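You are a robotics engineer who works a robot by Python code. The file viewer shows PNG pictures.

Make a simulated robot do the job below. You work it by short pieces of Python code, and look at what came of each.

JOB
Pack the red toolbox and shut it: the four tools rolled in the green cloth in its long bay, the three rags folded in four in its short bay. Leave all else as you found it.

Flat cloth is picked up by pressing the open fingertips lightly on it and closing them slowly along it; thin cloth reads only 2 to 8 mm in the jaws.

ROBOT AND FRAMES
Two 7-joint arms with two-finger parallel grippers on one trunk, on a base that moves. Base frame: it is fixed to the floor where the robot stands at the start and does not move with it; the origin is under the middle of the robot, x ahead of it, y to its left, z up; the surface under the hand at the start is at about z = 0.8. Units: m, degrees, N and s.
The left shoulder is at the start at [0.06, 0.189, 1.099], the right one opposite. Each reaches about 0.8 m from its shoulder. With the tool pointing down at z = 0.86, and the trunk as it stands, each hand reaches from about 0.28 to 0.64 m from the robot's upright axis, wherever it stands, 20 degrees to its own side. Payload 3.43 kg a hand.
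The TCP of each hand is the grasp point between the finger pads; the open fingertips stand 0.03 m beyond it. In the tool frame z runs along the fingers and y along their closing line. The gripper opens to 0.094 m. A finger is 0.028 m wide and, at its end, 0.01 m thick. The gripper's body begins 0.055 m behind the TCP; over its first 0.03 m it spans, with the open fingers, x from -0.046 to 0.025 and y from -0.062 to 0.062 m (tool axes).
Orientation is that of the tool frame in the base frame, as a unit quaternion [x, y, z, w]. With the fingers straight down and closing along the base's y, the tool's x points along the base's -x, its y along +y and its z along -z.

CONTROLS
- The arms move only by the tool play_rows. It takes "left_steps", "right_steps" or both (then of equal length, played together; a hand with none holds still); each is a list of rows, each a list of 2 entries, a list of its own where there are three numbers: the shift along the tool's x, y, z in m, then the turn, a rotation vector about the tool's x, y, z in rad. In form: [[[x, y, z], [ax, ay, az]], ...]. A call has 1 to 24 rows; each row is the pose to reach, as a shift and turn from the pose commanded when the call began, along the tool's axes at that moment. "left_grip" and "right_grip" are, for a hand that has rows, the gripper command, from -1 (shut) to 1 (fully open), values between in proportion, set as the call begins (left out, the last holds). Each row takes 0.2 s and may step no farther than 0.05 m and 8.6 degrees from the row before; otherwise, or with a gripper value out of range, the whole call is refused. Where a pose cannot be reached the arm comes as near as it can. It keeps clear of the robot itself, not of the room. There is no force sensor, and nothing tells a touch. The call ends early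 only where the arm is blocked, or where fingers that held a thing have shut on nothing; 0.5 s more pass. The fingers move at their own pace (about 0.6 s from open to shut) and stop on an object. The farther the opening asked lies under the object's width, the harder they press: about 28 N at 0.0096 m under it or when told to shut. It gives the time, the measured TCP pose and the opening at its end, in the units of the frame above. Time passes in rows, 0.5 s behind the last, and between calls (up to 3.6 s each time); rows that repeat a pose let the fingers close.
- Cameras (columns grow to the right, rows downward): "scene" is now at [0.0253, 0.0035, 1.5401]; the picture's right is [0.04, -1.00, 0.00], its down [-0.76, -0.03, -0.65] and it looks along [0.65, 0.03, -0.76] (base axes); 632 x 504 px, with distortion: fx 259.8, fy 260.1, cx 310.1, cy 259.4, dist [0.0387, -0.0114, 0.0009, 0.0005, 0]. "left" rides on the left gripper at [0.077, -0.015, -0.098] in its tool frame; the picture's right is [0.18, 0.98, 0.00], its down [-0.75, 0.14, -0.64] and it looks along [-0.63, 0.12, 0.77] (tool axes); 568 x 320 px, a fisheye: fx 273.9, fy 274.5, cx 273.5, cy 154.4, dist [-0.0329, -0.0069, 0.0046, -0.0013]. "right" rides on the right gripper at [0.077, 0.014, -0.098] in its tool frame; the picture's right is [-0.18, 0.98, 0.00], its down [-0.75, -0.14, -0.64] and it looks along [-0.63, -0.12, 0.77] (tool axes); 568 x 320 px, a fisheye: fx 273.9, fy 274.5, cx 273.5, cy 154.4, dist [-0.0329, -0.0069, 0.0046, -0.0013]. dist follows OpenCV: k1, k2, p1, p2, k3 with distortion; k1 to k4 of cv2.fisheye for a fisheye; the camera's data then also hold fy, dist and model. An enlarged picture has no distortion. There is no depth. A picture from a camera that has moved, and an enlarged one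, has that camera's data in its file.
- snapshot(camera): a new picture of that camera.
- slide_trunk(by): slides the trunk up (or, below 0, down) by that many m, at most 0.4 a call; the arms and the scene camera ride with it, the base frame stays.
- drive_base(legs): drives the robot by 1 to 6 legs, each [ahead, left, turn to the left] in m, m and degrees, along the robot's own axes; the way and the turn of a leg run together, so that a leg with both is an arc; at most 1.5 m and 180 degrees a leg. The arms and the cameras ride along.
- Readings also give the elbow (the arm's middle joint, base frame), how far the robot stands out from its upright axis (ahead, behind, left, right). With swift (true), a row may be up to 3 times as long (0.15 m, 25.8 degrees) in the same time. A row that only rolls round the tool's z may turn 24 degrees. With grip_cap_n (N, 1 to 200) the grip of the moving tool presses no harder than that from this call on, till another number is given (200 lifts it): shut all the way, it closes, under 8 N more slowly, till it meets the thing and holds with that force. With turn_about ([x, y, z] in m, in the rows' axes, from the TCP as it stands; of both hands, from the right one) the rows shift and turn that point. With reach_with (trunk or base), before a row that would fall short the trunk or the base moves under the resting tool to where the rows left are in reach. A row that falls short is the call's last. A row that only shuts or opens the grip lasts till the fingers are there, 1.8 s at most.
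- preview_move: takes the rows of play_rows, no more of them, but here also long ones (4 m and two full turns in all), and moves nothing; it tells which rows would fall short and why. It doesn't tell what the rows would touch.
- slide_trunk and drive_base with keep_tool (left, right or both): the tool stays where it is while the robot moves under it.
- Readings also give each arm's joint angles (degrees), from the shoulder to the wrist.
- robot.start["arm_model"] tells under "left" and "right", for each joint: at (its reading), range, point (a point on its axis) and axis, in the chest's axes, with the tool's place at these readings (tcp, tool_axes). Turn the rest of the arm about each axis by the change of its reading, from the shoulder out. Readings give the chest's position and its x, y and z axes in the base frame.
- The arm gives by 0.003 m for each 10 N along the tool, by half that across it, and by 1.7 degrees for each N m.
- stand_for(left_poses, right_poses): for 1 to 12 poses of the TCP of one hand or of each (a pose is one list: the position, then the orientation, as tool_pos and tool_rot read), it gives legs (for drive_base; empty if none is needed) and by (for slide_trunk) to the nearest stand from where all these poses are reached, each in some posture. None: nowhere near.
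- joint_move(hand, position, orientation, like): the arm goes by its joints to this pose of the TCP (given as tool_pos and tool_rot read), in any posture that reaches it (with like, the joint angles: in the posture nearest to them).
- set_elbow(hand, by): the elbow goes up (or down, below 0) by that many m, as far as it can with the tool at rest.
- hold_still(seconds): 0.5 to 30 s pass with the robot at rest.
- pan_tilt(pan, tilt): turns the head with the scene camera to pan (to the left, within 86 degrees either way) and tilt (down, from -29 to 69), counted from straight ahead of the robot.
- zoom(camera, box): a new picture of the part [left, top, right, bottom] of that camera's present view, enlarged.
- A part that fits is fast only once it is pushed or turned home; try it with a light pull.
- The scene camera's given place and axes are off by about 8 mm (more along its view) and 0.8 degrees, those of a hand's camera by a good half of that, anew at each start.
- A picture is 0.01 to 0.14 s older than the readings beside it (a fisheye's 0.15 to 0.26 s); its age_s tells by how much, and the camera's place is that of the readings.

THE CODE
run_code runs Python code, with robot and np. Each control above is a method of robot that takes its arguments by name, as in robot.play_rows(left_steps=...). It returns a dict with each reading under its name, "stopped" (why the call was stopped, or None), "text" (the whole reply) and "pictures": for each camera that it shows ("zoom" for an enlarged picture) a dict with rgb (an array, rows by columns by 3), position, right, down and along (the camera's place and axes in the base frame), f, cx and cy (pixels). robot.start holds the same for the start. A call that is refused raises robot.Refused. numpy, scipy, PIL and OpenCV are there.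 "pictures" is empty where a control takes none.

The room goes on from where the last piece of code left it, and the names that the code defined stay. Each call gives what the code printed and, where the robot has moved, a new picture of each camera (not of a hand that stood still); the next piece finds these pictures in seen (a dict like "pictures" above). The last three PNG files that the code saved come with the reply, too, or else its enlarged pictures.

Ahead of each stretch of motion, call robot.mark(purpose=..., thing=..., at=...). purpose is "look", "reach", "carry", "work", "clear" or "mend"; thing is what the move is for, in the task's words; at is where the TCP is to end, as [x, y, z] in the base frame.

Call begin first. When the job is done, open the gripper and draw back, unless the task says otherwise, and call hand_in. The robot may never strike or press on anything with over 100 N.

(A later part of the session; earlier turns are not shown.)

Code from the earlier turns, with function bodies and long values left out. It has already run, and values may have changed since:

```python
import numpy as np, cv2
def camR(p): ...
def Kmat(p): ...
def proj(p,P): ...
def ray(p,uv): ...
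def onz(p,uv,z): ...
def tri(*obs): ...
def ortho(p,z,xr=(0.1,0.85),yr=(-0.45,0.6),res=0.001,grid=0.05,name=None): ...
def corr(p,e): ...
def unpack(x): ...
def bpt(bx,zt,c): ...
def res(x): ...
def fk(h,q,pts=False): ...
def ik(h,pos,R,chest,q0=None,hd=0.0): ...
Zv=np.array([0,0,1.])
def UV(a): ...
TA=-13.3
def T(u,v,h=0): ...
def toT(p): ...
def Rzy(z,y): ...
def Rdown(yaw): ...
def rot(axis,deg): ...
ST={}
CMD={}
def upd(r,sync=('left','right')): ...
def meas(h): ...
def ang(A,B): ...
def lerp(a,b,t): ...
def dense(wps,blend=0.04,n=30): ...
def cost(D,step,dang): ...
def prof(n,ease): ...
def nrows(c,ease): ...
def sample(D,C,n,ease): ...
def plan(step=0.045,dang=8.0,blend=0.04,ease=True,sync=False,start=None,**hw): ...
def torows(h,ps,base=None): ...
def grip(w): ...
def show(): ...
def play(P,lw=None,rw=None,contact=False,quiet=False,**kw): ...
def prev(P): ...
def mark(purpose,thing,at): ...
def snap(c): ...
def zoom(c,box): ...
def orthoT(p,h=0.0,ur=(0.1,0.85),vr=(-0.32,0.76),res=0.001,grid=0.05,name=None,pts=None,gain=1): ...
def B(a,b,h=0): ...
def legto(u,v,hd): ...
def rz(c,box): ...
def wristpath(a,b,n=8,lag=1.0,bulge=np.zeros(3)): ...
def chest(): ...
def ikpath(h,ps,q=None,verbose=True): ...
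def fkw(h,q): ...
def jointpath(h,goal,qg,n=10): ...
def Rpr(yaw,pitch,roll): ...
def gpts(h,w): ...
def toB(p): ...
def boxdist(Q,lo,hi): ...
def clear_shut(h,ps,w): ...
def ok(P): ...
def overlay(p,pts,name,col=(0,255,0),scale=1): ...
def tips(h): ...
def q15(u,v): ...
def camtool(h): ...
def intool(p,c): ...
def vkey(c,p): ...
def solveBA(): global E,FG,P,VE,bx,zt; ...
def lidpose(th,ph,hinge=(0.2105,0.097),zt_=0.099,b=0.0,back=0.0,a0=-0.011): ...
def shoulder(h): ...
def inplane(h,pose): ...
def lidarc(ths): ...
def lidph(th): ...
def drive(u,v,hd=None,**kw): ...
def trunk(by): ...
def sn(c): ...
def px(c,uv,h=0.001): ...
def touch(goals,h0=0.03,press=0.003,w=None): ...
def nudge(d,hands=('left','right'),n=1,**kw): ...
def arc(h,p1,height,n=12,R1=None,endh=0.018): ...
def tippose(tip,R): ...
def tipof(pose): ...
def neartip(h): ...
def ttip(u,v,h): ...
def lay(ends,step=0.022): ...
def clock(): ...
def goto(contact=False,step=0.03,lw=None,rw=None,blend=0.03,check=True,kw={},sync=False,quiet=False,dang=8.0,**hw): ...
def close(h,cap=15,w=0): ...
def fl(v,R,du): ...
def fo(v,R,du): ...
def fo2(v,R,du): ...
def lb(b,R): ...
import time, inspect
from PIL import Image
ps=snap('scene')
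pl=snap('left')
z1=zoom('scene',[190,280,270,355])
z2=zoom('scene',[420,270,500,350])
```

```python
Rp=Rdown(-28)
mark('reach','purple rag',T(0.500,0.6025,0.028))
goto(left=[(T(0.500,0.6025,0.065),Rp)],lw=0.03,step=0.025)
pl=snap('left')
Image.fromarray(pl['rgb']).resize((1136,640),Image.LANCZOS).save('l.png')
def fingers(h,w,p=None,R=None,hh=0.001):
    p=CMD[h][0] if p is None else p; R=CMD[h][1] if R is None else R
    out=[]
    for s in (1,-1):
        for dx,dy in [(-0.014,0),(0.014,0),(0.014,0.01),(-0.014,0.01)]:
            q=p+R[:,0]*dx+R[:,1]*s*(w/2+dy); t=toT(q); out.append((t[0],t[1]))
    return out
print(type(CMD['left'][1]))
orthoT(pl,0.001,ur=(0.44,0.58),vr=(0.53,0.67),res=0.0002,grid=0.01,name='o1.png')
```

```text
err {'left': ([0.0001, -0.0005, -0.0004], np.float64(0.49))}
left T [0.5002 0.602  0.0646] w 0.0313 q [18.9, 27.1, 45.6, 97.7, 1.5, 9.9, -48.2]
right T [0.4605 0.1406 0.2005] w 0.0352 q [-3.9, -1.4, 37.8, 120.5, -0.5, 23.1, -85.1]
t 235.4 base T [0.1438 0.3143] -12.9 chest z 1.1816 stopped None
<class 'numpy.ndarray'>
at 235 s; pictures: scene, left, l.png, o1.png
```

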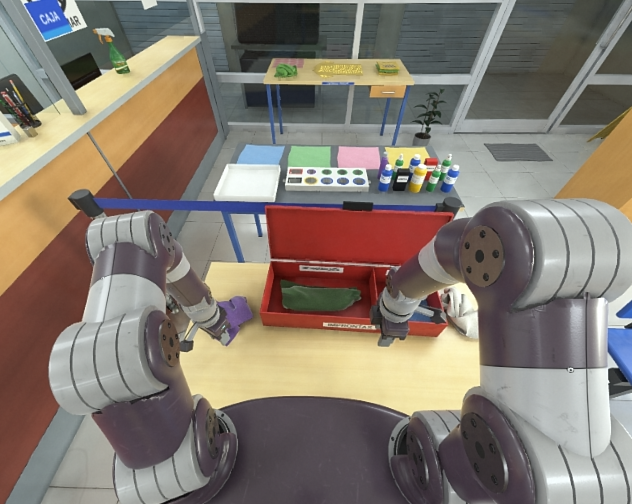

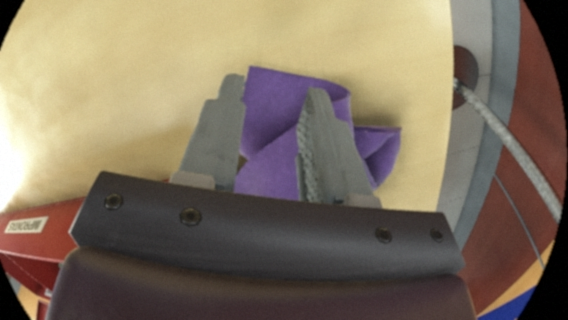

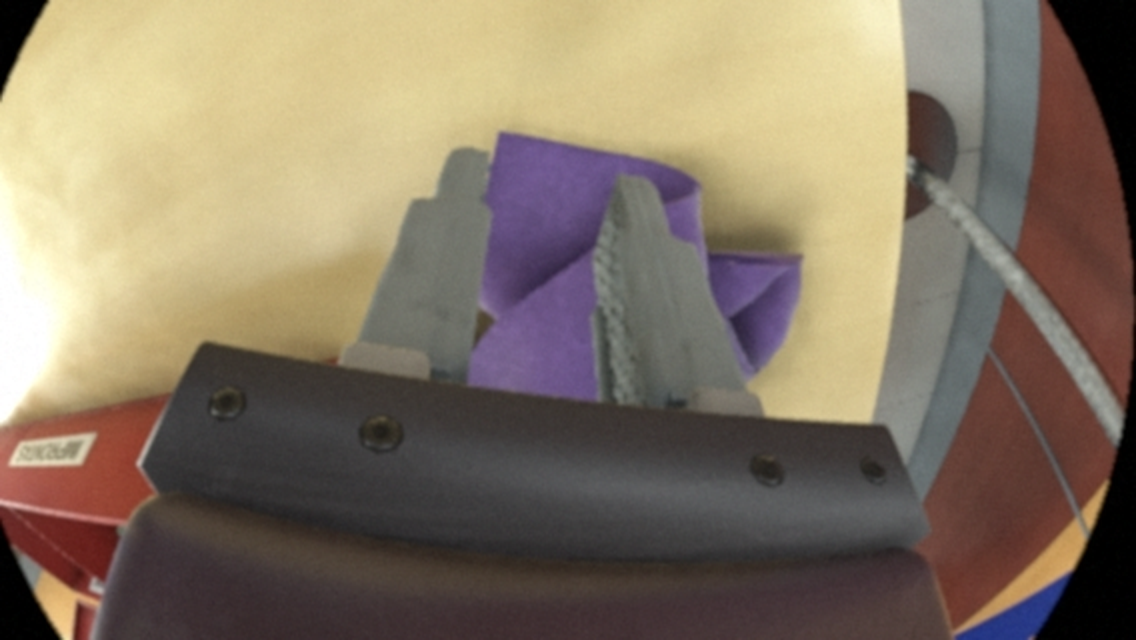

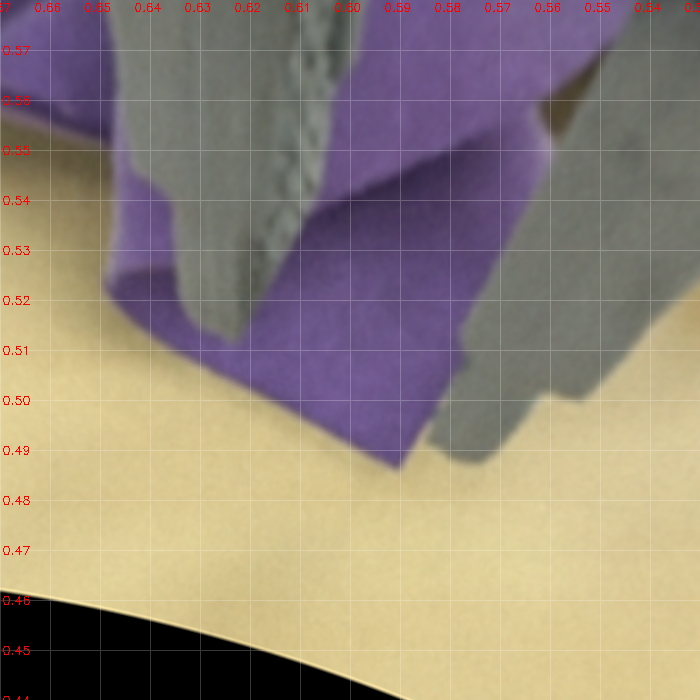

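```python
mark('reach','purple rag',T(0.505,0.603,0.0265))
P_=plan(step=0.012,blend=0.01,left=[(T(0.505,0.603,0.045),Rp),(T(0.505,0.603,0.0265),Rp)])
play(P_,contact=True)
a=snap('left')
mark('work','purple rag',T(0.505,0.603,0.0265))
nudge([0,0,0],hands=('left',),lw=0,grip_cap_n=7.5)
b=snap('left')
Image.fromarray(np.vstack([a['rgb'],b['rgb']])).resize((1136,1280),Image.LANCZOS).save('l.png')
```

```text
err {'left': ([0.0003, 0.0001, 0.002], np.float64(0.5))}
left T [0.5053 0.6032 0.0285] w 0.0283 q [18.6, 34.1, 46.7, 92.4, -1.2, 6.4, -45.9]
right T [0.4602 0.1404 0.2004] w 0.0352 q [-3.9, -1.3, 37.8, 120.5, -0.5, 23.1, -85.1]
t 237.0 base T [0.1438 0.3143] -12.9 chest z 1.1817 stopped None
err {'left': ([0.0005, 0.0003, 0.0021], np.float64(0.73))}
left T [0.5054 0.6035 0.0286] w 0.0108 q [18.5, 34.1, 46.6, 92.3, -2.2, 6.7, -45.2]
right T [0.4603 0.1402 0.2005] w 0.0352 q [-3.9, -1.3, 37.8, 120.5, -0.5, 23.1, -85.1]
t 238.8 base T [0.1438 0.3143] -12.9 chest z 1.1816 stopped None
at 239 s; pictures: scene, left, l.png
```

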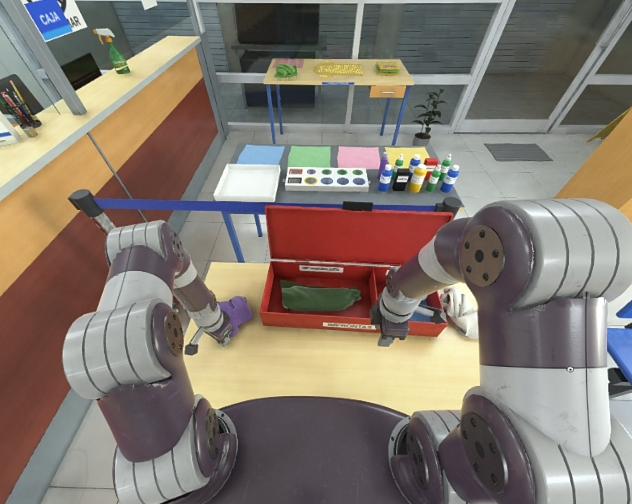

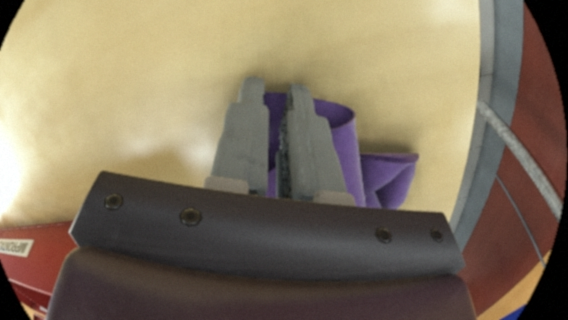

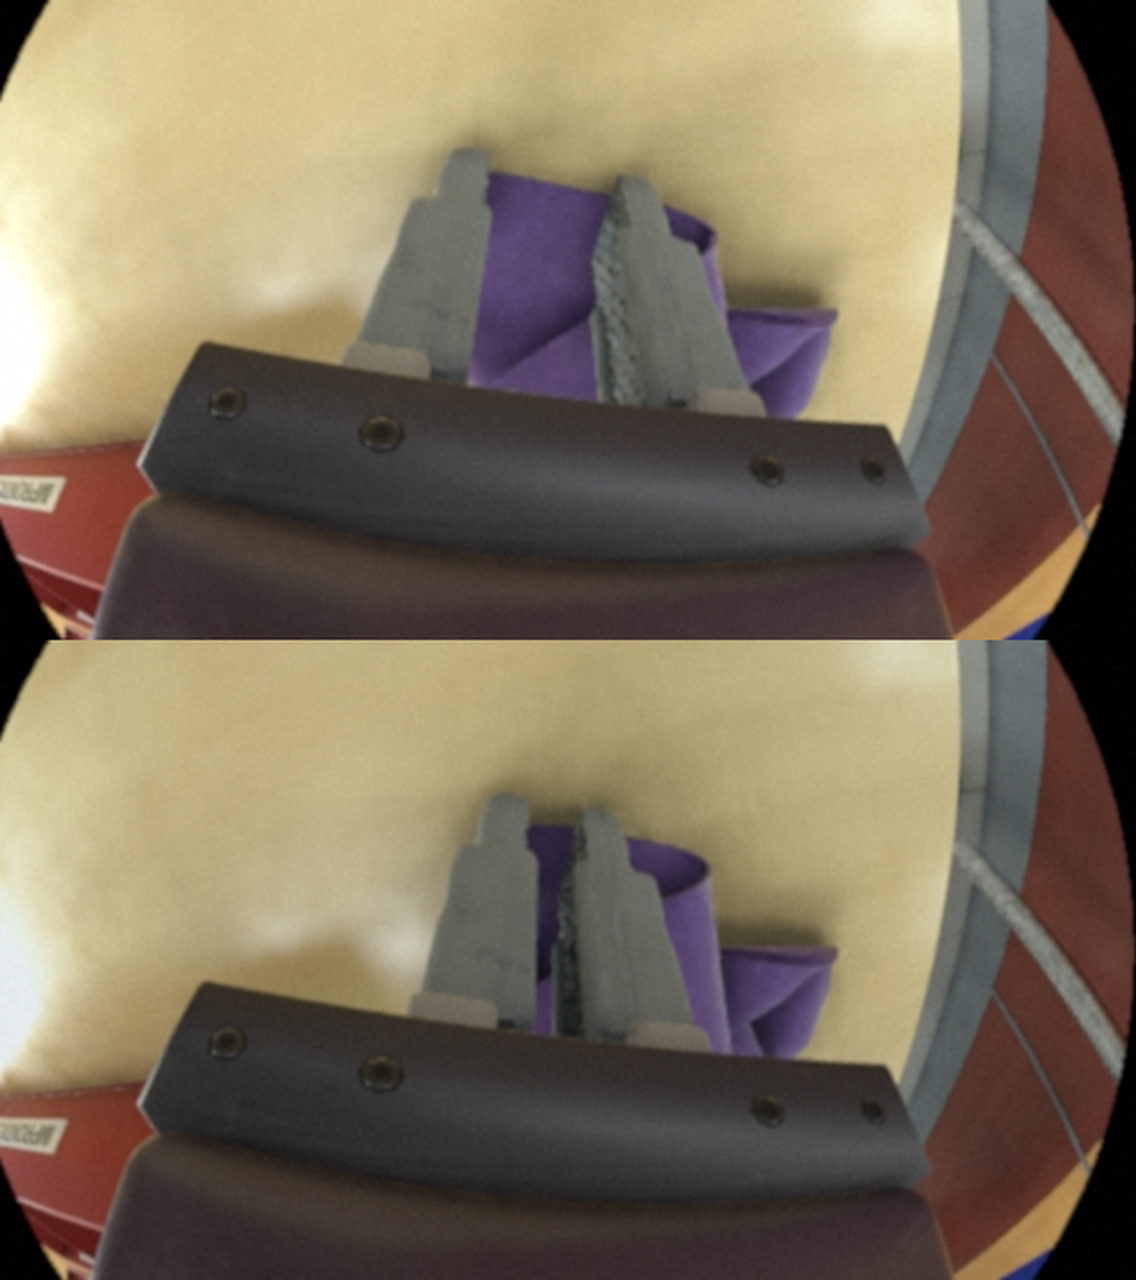

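```python
a=zoom('left',[215,55,355,135])
nudge([0,0,0],hands=('left',),lw=0,grip_cap_n=20)
b=zoom('left',[215,55,355,135])
Image.fromarray(np.vstack([a['rgb'],b['rgb']])).save('l.png')
```

```text
err {'left': ([0.0004, 0.0002, 0.0021], np.float64(0.46))}
left T [0.5054 0.6033 0.0286] w 0.0092 q [18.6, 34.0, 46.8, 92.4, -2.1, 6.4, -45.0]
right T [0.4605 0.1402 0.2004] w 0.0352 q [-3.9, -1.3, 37.8, 120.5, -0.5, 23.1, -85.1]
t 239.5 base T [0.1438 0.3143] -12.9 chest z 1.1816 stopped None
at 240 s; pictures: scene, l.png
```

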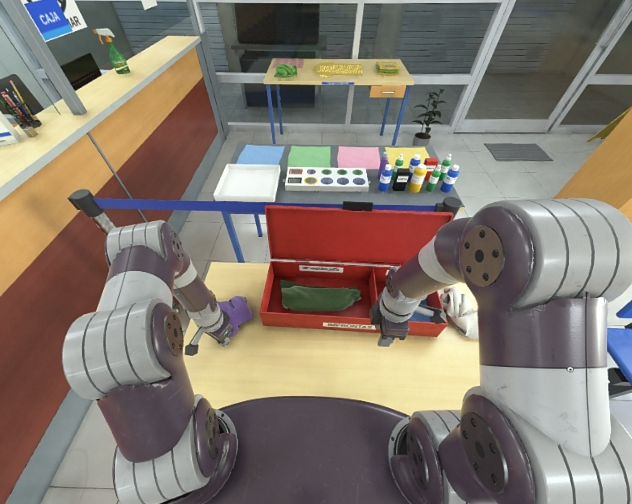

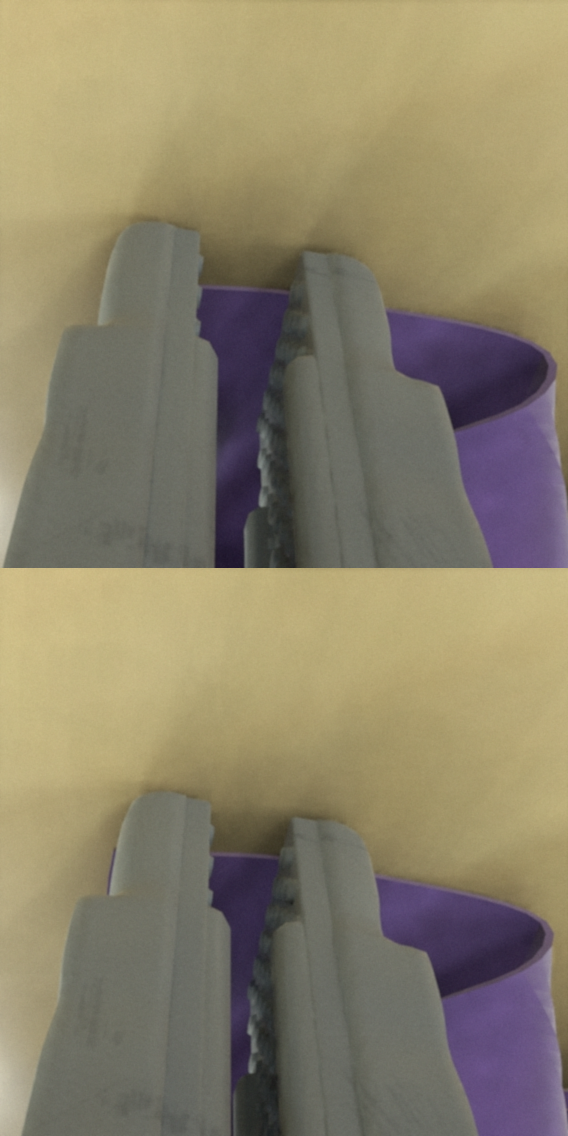

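```python
b=zoom('left',[225,70,335,200])
z1=zoom('scene',[200,310,250,355])
Image.fromarray(b['rgb']).save('l.png'); Image.fromarray(z1['rgb']).save('z1.png')
print(b['rgb'].shape)
r=robot.snapshot(camera='left'); print(r['text'][:400])
```

```text
(568, 568, 3)
taken
at 240 s; pictures: l.png, z1.png
```

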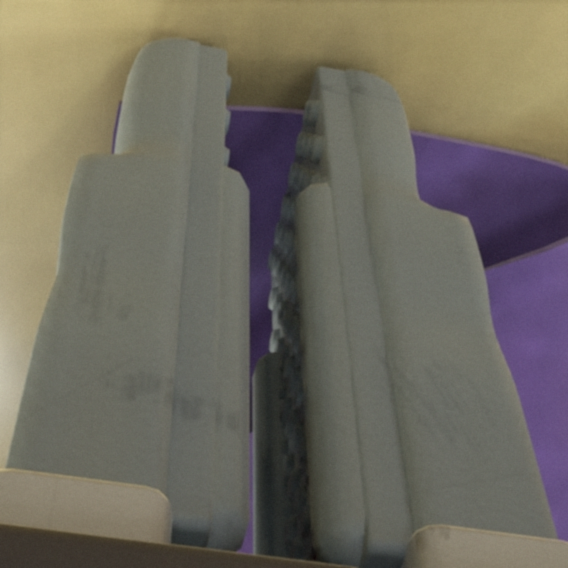

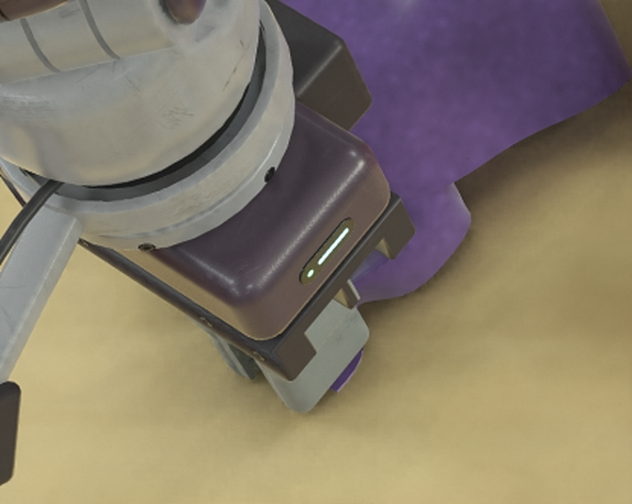

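```python
mark('carry','purple rag',T(0.505,0.603,0.042))
nudge([0,0,0.015],hands=('left',),n=3)
b=zoom('left',[225,70,335,200])
z1=zoom('scene',[200,310,250,355])
Image.fromarray(b['rgb']).save('l.png'); Image.fromarray(z1['rgb']).save('z1.png')
```

```text
err {'left': ([-0.0004, 0.0003, 0.0005], np.float64(0.44))}
left T [0.5046 0.6033 0.042 ] w 0.0023 q [18.5, 31.4, 46.3, 94.3, -1.9, 7.7, -45.2]
right T [0.4604 0.1405 0.2006] w 0.0352 q [-3.9, -1.4, 37.8, 120.5, -0.5, 23.1, -85.1]
t 240.5 base T [0.1438 0.3143] -12.9 chest z 1.1815 stopped None
at 240 s; pictures: scene, left, l.png, z1.png
```

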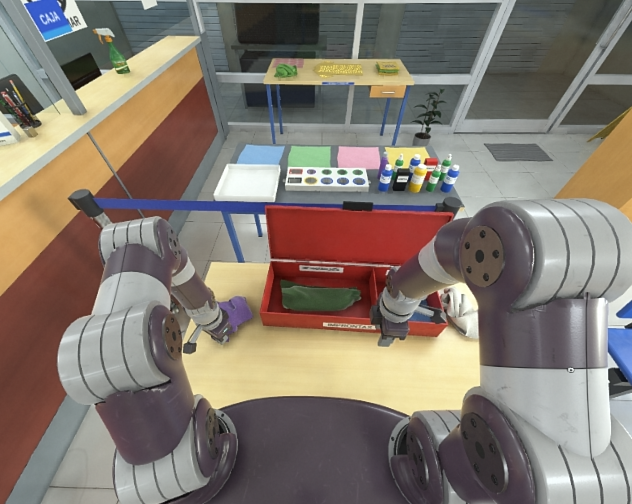

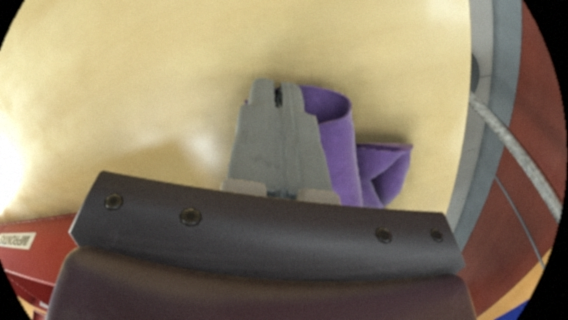

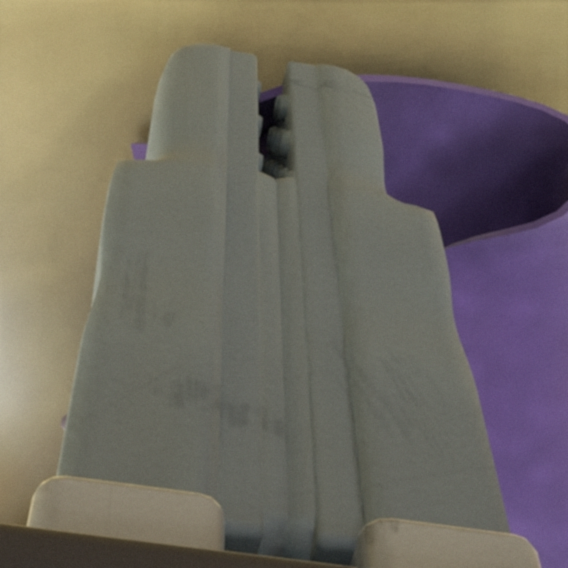

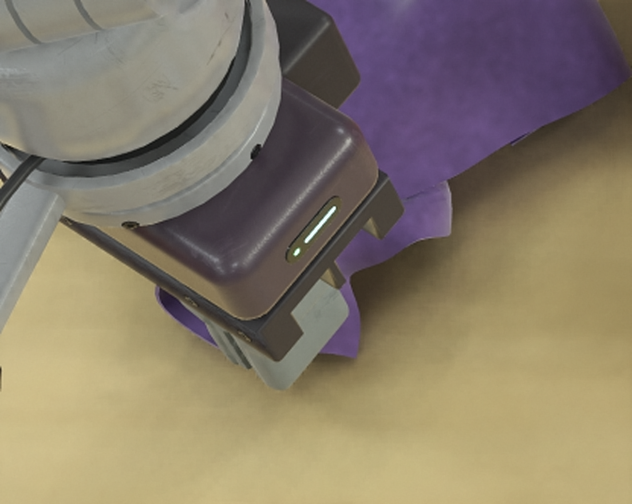

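```python
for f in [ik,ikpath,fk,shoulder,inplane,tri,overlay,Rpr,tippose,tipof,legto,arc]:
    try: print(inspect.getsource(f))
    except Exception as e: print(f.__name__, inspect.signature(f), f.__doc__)
for hh in (0.30,0.36,0.42,0.46):
    for (u,v) in [(0.50,0.60),(0.55,0.52),(0.60,0.50)]:
        P_=plan(step=0.04,left=[(T(0.505,0.603,0.2),Rp),(T(u,v,hh),Rdown(-60))])
        print(hh,u,v,ok(P_))
```

```text
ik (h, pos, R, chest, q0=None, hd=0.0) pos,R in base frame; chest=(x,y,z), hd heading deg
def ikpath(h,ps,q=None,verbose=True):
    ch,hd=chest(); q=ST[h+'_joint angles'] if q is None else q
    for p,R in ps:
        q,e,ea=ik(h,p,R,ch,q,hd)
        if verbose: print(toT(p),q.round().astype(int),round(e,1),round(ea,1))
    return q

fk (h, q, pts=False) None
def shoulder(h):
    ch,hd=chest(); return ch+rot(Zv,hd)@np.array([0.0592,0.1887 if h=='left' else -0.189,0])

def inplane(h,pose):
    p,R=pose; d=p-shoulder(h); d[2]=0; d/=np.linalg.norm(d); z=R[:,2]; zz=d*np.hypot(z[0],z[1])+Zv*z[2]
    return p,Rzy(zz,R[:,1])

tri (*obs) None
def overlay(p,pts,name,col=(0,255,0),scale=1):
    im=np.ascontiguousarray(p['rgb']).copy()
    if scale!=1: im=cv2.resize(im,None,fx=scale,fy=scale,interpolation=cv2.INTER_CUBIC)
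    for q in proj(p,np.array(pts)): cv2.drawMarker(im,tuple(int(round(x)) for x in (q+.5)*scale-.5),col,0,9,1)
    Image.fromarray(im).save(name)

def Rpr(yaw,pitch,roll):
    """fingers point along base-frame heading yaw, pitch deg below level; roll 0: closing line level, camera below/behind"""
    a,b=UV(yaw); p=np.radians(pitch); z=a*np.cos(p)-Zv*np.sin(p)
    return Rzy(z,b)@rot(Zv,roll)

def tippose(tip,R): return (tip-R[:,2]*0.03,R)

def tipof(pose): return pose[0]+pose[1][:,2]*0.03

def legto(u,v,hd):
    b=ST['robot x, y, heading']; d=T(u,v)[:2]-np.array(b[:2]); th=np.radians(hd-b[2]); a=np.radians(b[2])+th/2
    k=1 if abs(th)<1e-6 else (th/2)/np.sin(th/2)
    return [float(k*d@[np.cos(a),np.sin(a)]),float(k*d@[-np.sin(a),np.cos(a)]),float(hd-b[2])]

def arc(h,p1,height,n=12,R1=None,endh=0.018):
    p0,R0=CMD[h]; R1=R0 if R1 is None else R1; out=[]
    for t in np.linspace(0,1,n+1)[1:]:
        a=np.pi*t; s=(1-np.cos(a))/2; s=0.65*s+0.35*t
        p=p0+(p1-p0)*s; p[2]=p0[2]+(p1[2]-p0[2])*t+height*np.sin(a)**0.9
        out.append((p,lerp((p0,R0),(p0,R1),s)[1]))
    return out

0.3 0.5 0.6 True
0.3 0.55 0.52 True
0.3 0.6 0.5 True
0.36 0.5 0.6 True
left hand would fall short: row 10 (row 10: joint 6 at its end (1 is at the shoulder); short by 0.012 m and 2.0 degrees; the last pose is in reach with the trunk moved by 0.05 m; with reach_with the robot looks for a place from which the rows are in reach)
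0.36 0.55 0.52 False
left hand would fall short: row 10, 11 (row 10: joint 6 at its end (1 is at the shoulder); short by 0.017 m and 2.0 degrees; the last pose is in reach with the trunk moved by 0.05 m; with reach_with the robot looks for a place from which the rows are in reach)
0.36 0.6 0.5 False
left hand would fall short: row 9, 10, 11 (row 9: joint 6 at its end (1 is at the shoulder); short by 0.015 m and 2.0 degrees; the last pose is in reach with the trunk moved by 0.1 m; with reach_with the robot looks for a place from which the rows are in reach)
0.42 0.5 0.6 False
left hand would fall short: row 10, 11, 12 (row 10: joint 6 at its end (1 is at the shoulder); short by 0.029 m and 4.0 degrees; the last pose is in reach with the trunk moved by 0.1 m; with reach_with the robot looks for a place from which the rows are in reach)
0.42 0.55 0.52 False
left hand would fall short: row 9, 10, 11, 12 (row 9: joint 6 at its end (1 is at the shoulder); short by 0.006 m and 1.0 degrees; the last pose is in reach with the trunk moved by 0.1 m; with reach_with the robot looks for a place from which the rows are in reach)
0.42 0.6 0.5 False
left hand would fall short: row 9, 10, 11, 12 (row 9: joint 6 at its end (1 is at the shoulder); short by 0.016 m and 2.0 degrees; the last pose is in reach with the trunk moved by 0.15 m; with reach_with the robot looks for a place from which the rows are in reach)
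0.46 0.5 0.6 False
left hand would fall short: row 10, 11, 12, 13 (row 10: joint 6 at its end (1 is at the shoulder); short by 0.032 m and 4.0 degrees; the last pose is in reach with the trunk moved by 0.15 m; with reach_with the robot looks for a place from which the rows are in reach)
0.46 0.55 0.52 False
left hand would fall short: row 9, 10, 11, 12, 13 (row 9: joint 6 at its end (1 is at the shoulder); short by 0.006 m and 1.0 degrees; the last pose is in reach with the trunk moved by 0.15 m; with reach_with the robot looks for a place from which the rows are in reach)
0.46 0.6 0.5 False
at 240 s; pictures: scene
```

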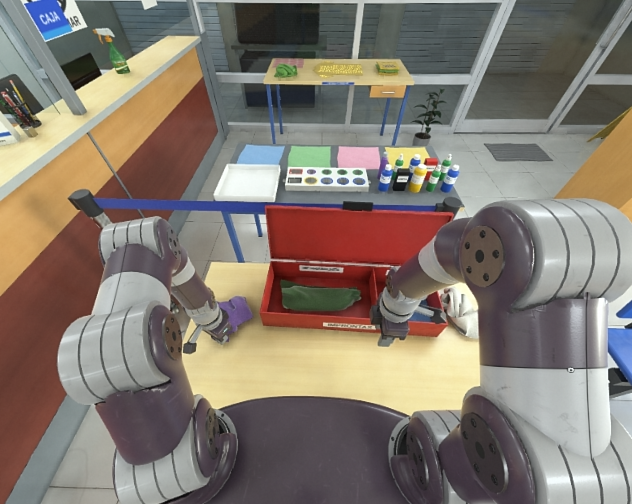

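```python
def lean(h,p,R,deg):
    d=p-shoulder(h); d[2]=0; d/=np.linalg.norm(d); ax=np.cross(d,Zv)
    return rot(ax,deg)@R
p1=T(0.51,0.595,0.20); p2=T(0.505,0.57,0.36); p3=T(0.49,0.47,0.45)
R3=lean('left',p3,Rdown(-90),20)
print(R3[:,2], toT(p3+R3[:,2]*0.1)-toT(p3))
P_=plan(step=0.035,blend=0.06,left=[(p1,Rdown(-45)),(p2,lean('left',p2,Rdown(-70),10)),(p3,R3)])
print(len(P_['left']),ok(P_))
```

```text
[ 0.3227 -0.1134 -0.9397] [ 0.034  -0.0036 -0.094 ]
15 True
at 240 s; pictures: scene
```

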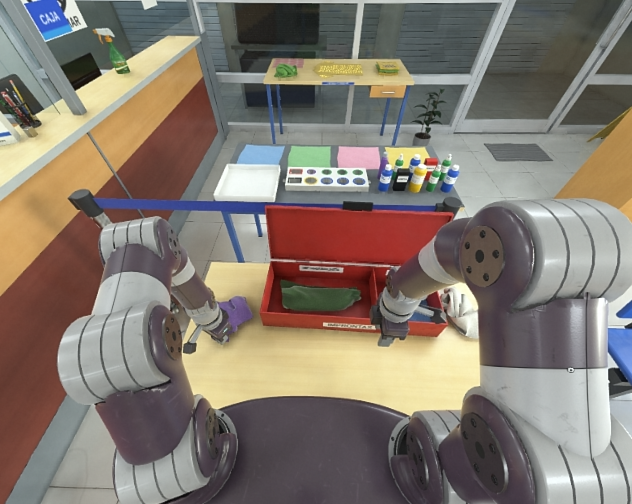

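```python
mark('carry','purple rag',p3)
r=play(P_)
```

```text
err {'left': ([-0.0032, -0.0004, 0.0011], np.float64(0.54))}
left T [0.487  0.4689 0.4511] w 0.0021 q [-6.8, -19.3, 6.3, 120.3, -0.6, 52.4, -83.5]
right T [0.4601 0.1402 0.2006] w 0.0352 q [-3.9, -2.5, 40.6, 118.8, -0.5, 23.3, -85.1]
t 243.9 base T [0.1438 0.3143] -12.9 chest z 1.185 stopped None
at 244 s; pictures: scene, left
```

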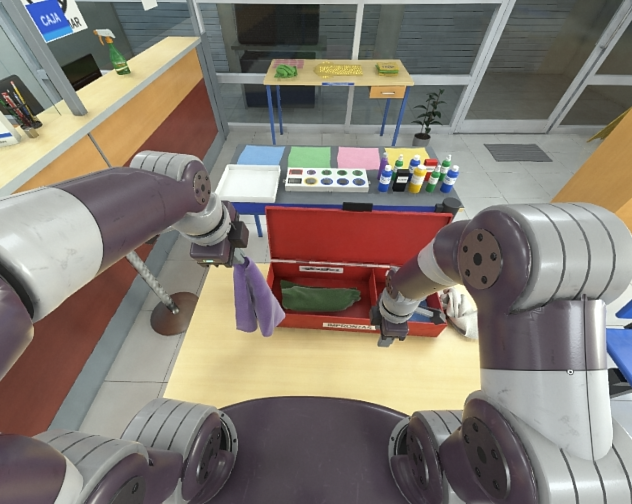

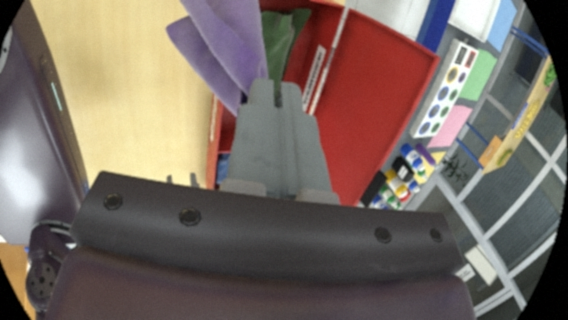

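```python
mark('carry','purple rag',T(0.26,0.335,0.45))
drive(-0.085,0.18,-13.3)
z1=zoom('scene',[205,235,315,350]); Image.fromarray(z1['rgb']).save('z1.png')
pr=snap('right'); Image.fromarray(pr['rgb']).resize((1136,640),Image.LANCZOS).save('r.png')
```

```text
leg [-0.229 -0.134 -0.4  ] stopped None
left T [0.2573 0.3292 0.451 ] w 0.0021 q [-6.9, -19.3, 6.4, 120.3, -0.7, 52.3, -83.3]
right T [0.2268 0.0007 0.2009] w 0.0352 q [-3.9, -2.6, 40.6, 118.8, -0.5, 23.2, -85.1]
t 247.1 base T [-0.0882  0.1758] -13.9 chest z 1.1848 stopped None
at 248 s; pictures: scene, right, left, z1.png, r.png
```

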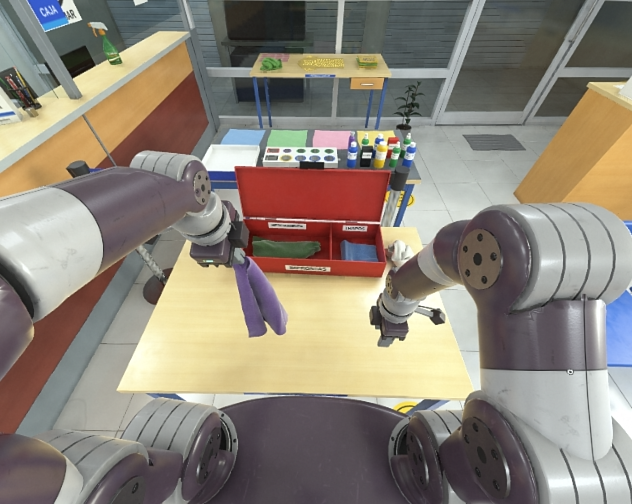

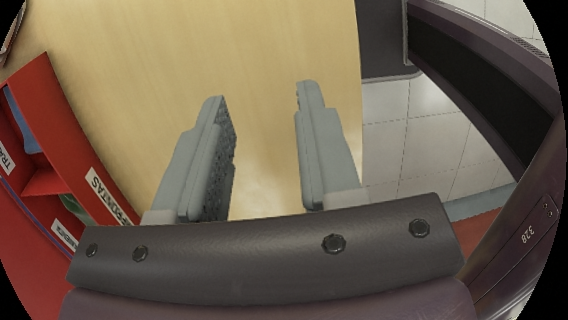

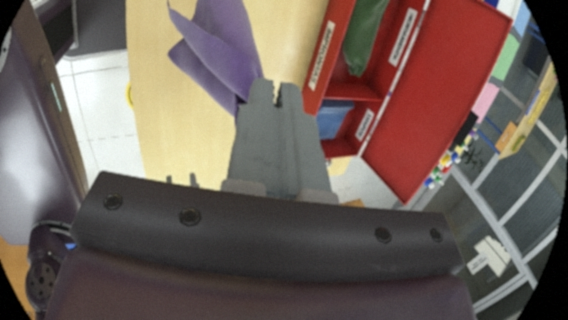

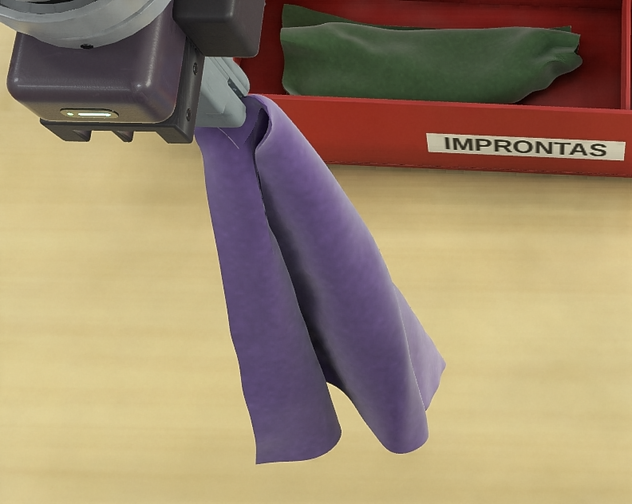

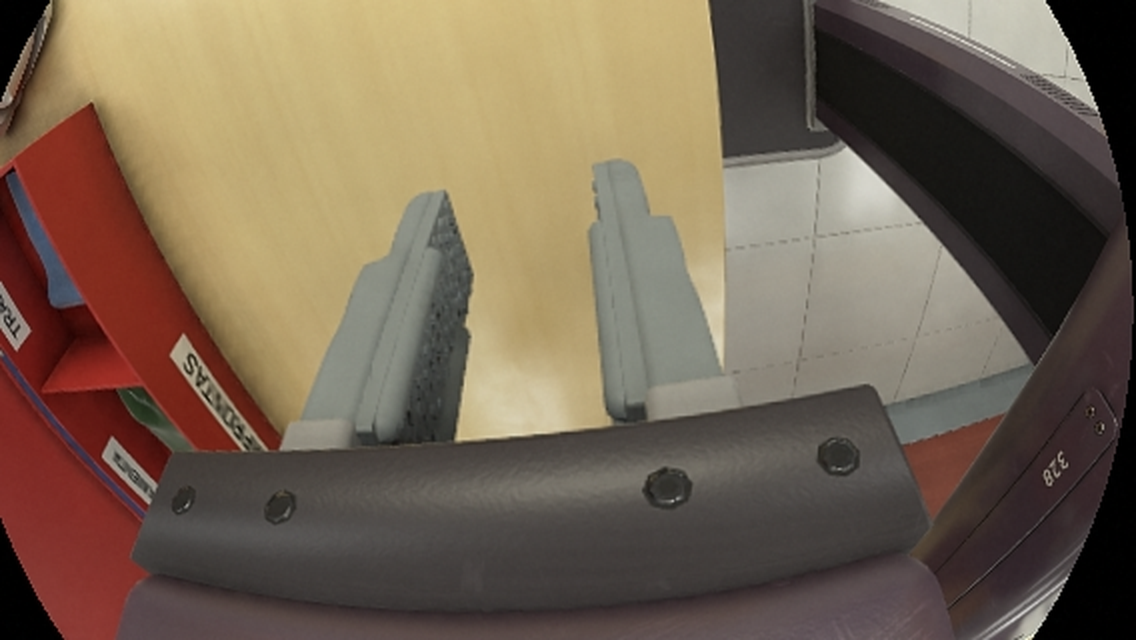

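```python
z1=zoom('scene',[220,245,310,345]); Image.fromarray(z1['rgb']).resize((1264,1008),Image.LANCZOS).save('z1.png')
z2=zoom('left',[150,2,290,130]); Image.fromarray(z2['rgb']).resize((1136,1136),Image.LANCZOS).save('z2.png')
print(z1['rgb'].shape,z2['rgb'].shape)
```

```text
(504, 632, 3) (568, 568, 3)
at 252 s; pictures: z1.png, z2.png
```

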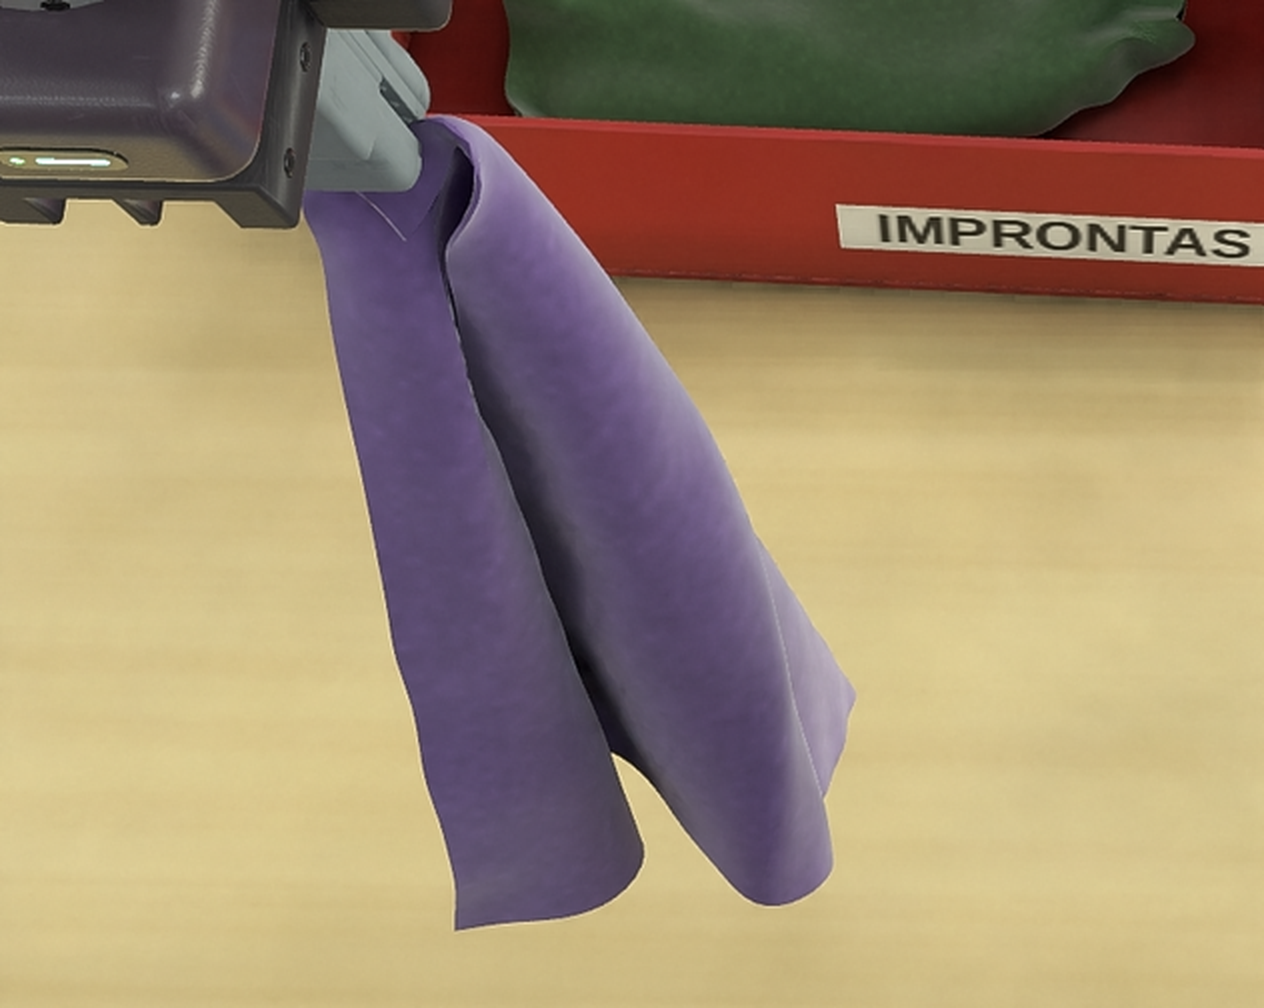

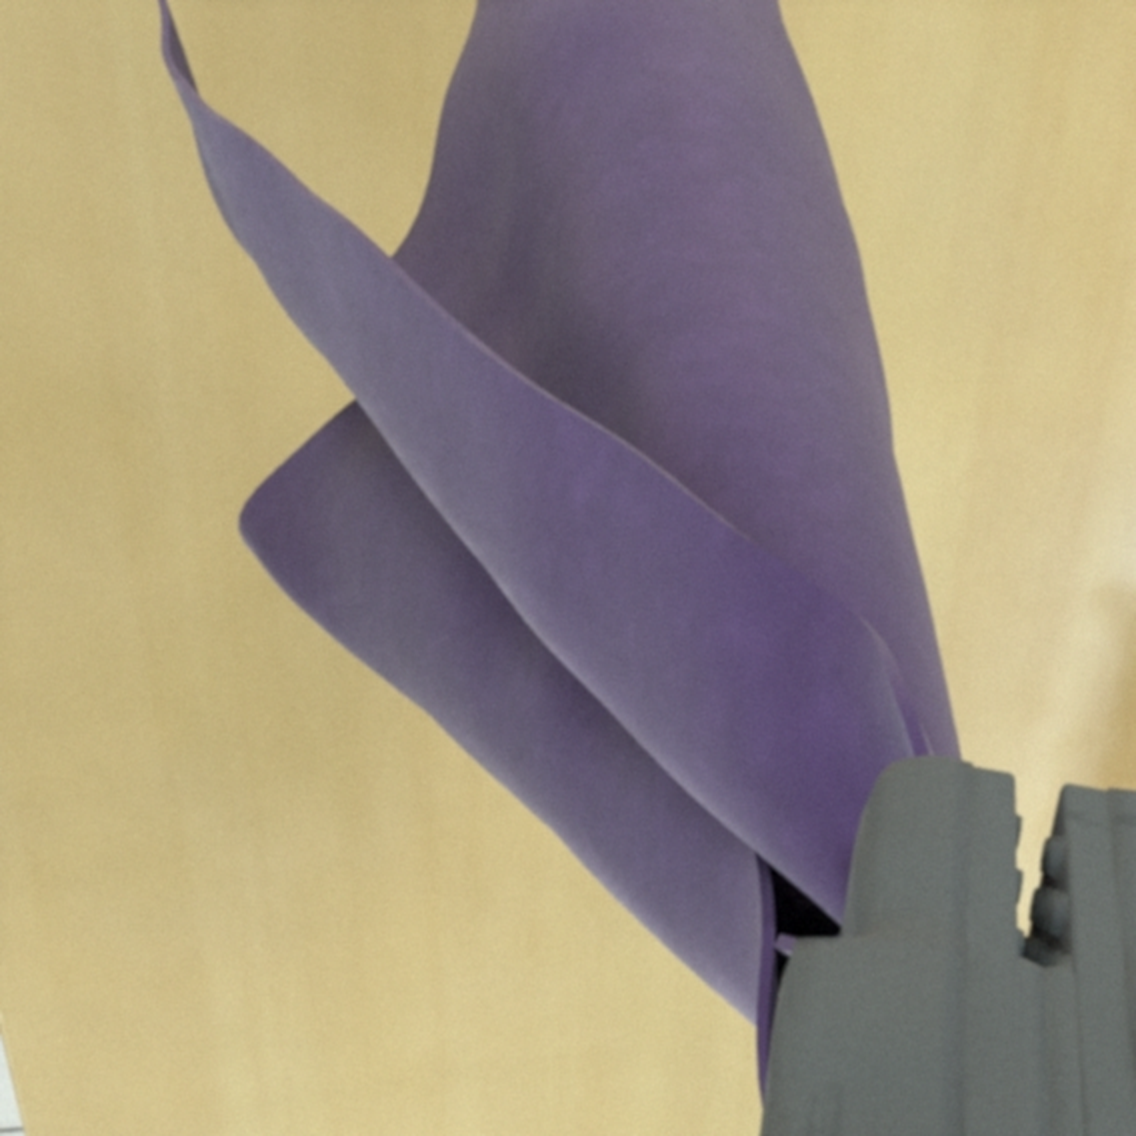

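```python
pl=snap('left')
Image.fromarray(pl['rgb'][:130,130:300]).resize((1020,780),Image.LANCZOS).save('l.png')
print('corner',tri((z1,(228,465)),(z2,(81,-3))))
print('lobe',tri((z1,(385,452)),(z2,(120,260))))
print('tips',toT(tipof(CMD['left'])))
for yaw in (55,70,85):
  for pit in (10,25,40):
    R=Rpr(TA+yaw,pit,0); p=T(0.36,0.18,0.21)
    ch,hd=chest(); q,e,ea=ik('right',p,R,ch,ST['right_joint angles'],hd)
    print(yaw,pit,np.round(q).astype(int),round(e,1),round(ea,1), np.round(R[:,0],2))
```

```text
corner (array([0.286 , 0.2865, 0.9832]), [0.0004, 0.0004])
lobe (array([0.2723, 0.2088, 0.99  ]), [0.0012, 0.0012])
tips [0.2676 0.3282 0.4229]
55 10 [ -11   -8   95   67  127   55 -159] 21.2 7.4 [-0.13 -0.12 -0.98]
55 25 [  -9   -7   87   75  121   50 -157] 0.0 0.0 [-0.32 -0.28 -0.91]
55 40 [ -13  -17   93   67   97   31 -128] 0.0 0.0 [-0.48 -0.43 -0.77]
70 10 [  -9   -5   95   57  108   55 -148] 28.6 11.6 [-0.1  -0.15 -0.98]
70 25 [  -5   -5   95   56   95   55 -141] 2.3 1.0 [-0.23 -0.35 -0.91]
70 40 [  -9    1   71   75   87   43 -136] 0.0 0.0 [-0.35 -0.54 -0.77]
85 10 [ -10   -2   95   50   95   55 -142] 42.1 18.2 [-0.05 -0.16 -0.98]
85 25 [  -6   29   34   96   90   55 -156] 11.2 8.0 [-0.13 -0.4  -0.91]
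85 40 [  -6   16   54   78   74   52 -138] 0.0 0.0 [-0.2  -0.61 -0.77]
at 252 s; pictures: l.png
```

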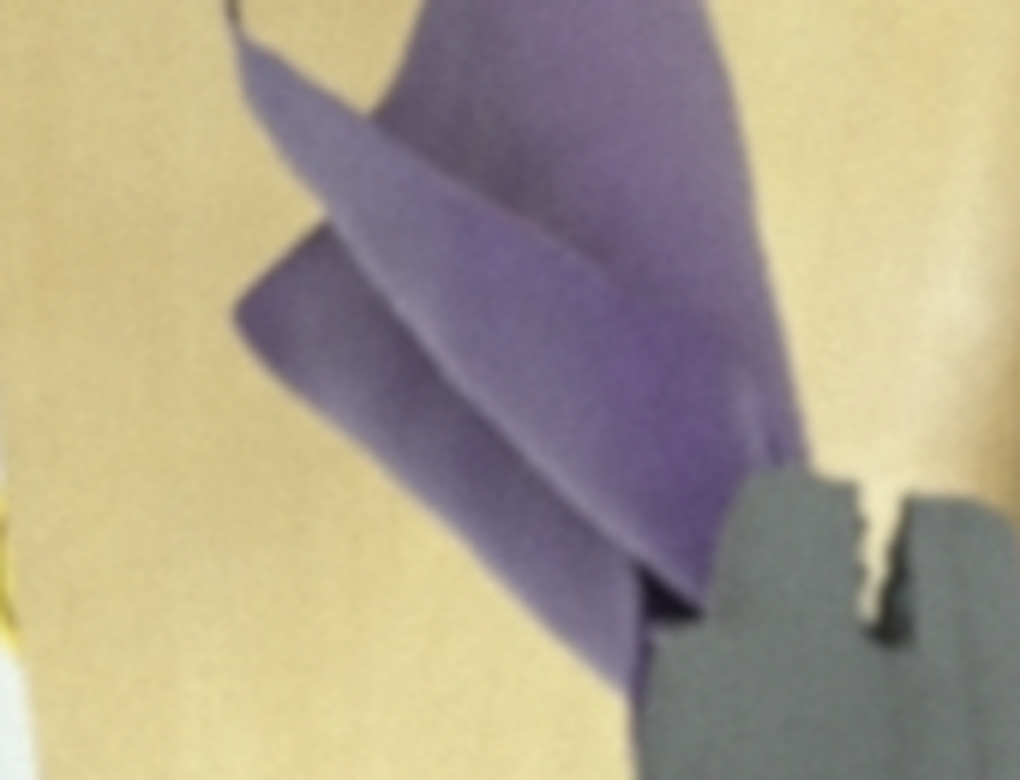

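```python
for uv in [(456,930),(520,924),(580,915),(620,893),(643,855)]:
    print(px(z1,(uv[0]/2,uv[1]/2),0.175).round(4))
ch,hd=chest()
print('shoulders',toT(shoulder('left')),toT(shoulder('right')))
for (u,v,hh,ln) in [(0.33,0.30,0.45,20),(0.36,0.30,0.45,20),(0.36,0.30,0.45,25),(0.33,0.30,0.43,15),(0.30,0.30,0.45,20)]:
    p=T(u,v,hh); R=lean('left',p,Rdown(40),ln)
    q,e,ea=ik('left',p,R,ch,ST['left_joint angles'],hd); print('L',u,v,hh,ln,np.round(q).astype(int),round(e,1),round(ea,1))
for (u,v,hh) in [(0.35,0.24,0.19),(0.27,0.18,0.23)]:
  for yaw in (35,50):
    for pit in (15,25,35):
      R=Rpr(TA+yaw,pit,0); p=T(u,v,hh)
      q,e,ea=ik('right',p,R,ch,[30,0,40,130,0,-30,0],hd)
      print(u,v,yaw,pit,np.round(q).astype(int),round(e,1),round(ea,1))
```

```text
[0.2129 0.3454 0.175 ]
[0.2149 0.3294 0.175 ]
[0.2177 0.3145 0.175 ]
[0.2238 0.3051 0.175 ]
[0.2343 0.3006 0.175 ]
shoulders [-0.0264  0.363   0.3785] [-0.0304 -0.0147  0.3785]
L 0.33 0.3 0.45 20 [ -9  -5   6 107   0  52  50] 0.0 0.0
L 0.36 0.3 0.45 20 [ -9   1   4 102   0  52  49] 0.0 0.0
L 0.36 0.3 0.45 25 [ -9  -2   6 106   0  45  49] 0.0 0.0
L 0.33 0.3 0.43 15 [ -9  -1   5 107   0  54  50] 0.0 0.0
L 0.3 0.3 0.45 20 [-10 -10   6 113   0  51  51] 0.0 0.0
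0.35 0.24 35 15 [-33  26  54 101  -2 -77   0] 0.0 0.0
0.35 0.24 35 25 [-34  22  49 106  -2 -62   0] 0.0 0.0
0.35 0.24 35 35 [-34  20  43 108  -2 -46   0] 0.0 0.0
0.35 0.24 50 15 [-23  29  50 101 -28 -75   0] 0.0 0.0
0.35 0.24 50 25 [-24  25  45 105 -28 -61   2] 0.0 0.0
0.35 0.24 50 35 [-25  23  39 108 -29 -46   6] 0.0 0.0
0.27 0.18 35 15 [-31   4  68 118  -4 -85  -1] 0.0 0.0
0.27 0.18 35 25 [-31   1  58 125  -4 -69   0] 0.0 0.0
0.27 0.18 35 35 [-32   0  49 128  -4 -52   0] 0.0 0.0
0.27 0.18 50 15 [-15   9  62 118 -35 -82  -5] 0.0 0.0
0.27 0.18 50 25 [-17   6  53 124 -33 -68  -2] 0.0 0.0
0.27 0.18 50 35 [-20   4  44 128 -32 -52   2] 0.0 0.0
at 252 s; pictures: none, as the robot has not moved
```

```python
pL=T(0.35,0.30,0.45); RLh=lean('left',pL,Rdown(38),20)
pR=T(0.29,0.16,0.235); RRh=inplane('right',(pR,Rpr(TA+40,22,0)))[1]
n=19
def ease(t): return 0.5*(0.5-0.5*np.cos(np.pi*t))+0.5*t
L=[];Rr=[]
pl0=CMD['left'][0].copy(); pr0=CMD['right'][0].copy()
for i in range(1,n+1):
    s=ease(i/n); s=0.6*(i/n)+0.4*s
    p=pl0+(pL-pl0)*s; L.append((p,lean('left',p,Rdown(-90+128*s),20)))
    p=pr0+(pR-pr0)*s; d=p-shoulder('right'); az=np.degrees(np.arctan2(d[1],d[0]))-TA
    Rr.append((p,lean('right',p,Rdown(90+(az-90)*s),68*s)))
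P_={'left':L,'right':Rr}
from scipy.spatial.transform import Rotation as Ro
for h in P_:
    Rs=[CMD[h][1]]+[x[1] for x in P_[h]]
    print(h,max(np.degrees(Ro.from_matrix(a.T@b).magnitude()) for a,b in zip(Rs,Rs[1:])))
ikpath('right',Rr[2::4]); print(ok(P_))
```

```text
left 7.513074052819849
right 5.560396848459142
[0.2356 0.0227 0.2056] [ -9  -7  43 122   0  13 -71] 0.0 0.0
[0.2492 0.0572 0.213 ] [-15 -13  48 126   0  -5 -49] 0.0 0.0
[0.264  0.0943 0.2209] [-21 -17  56 126   0 -26 -29] 0.0 0.0
[0.278  0.1298 0.2285] [-26 -16  66 122   0 -47 -12] 0.0 0.0
[0.29  0.16  0.235] [-29 -13  75 114   0 -64   0] 0.0 0.0
True
at 252 s; pictures: scene
```

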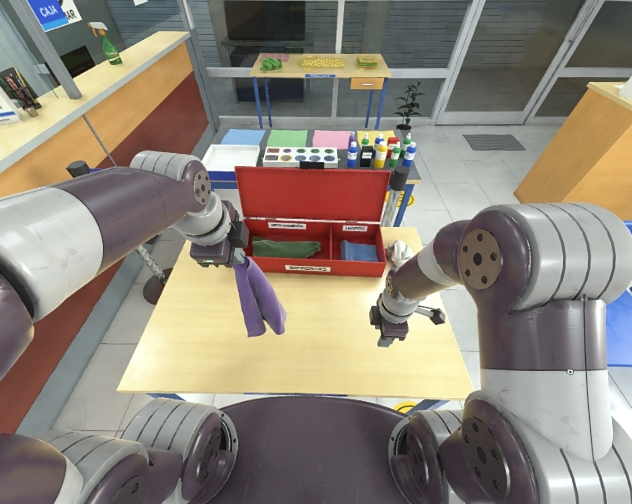

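```python
mark('reach','purple rag, second corner',pR)
r=play(P_,rw=0.05)
```

```text
err {'left': ([0.001, -0.0003, -0.0003], np.float64(0.24)), 'right': ([0.0016, 0.0007, -0.0002], np.float64(0.5))}
left T [0.351  0.2999 0.4497] w 0.0021 q [-9.3, 2.9, -2.5, 108.0, 0.0, 51.6, 47.5]
right T [0.2914 0.161  0.2348] w 0.0504 q [-28.9, 0.1, 60.5, 122.9, -0.3, -71.2, -0.1]
t 256.6 base T [-0.0882  0.1758] -13.9 chest z 1.1847 stopped None
at 257 s; pictures: scene, right, left
```

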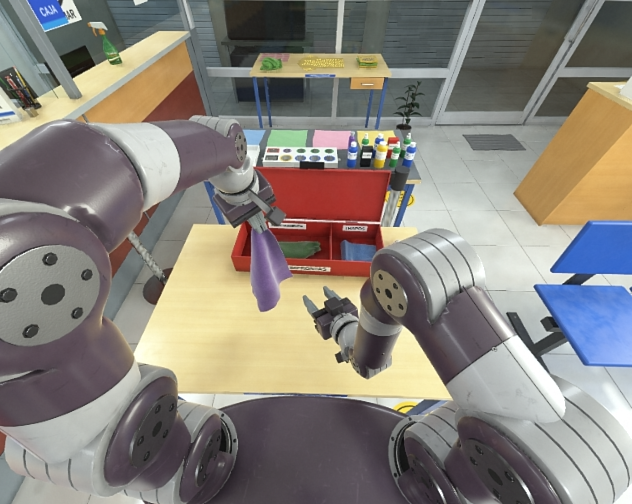

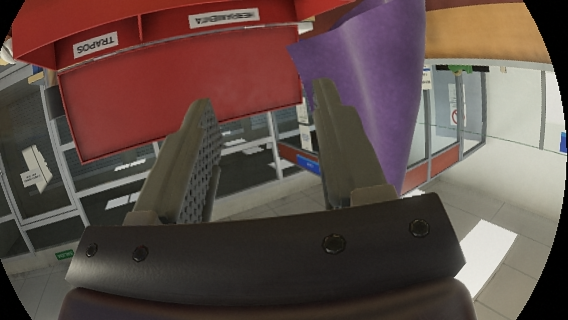

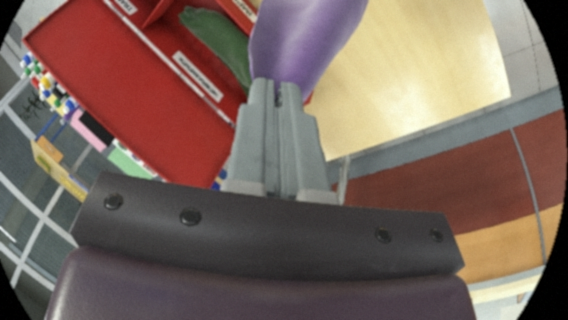

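```python
ps=snap('scene'); pr=snap('right'); pl=snap('left')
Image.fromarray(pr['rgb']).resize((1136,640),Image.LANCZOS).save('r.png')
z1=zoom('scene',[235,215,345,325]); Image.fromarray(z1['rgb']).resize((1264,1008),Image.LANCZOS).save('z1.png')
Image.fromarray(pl['rgb']).resize((1136,640),Image.LANCZOS).save('l.png')
```

```text
at 258 s; pictures: r.png, z1.png, l.png
```

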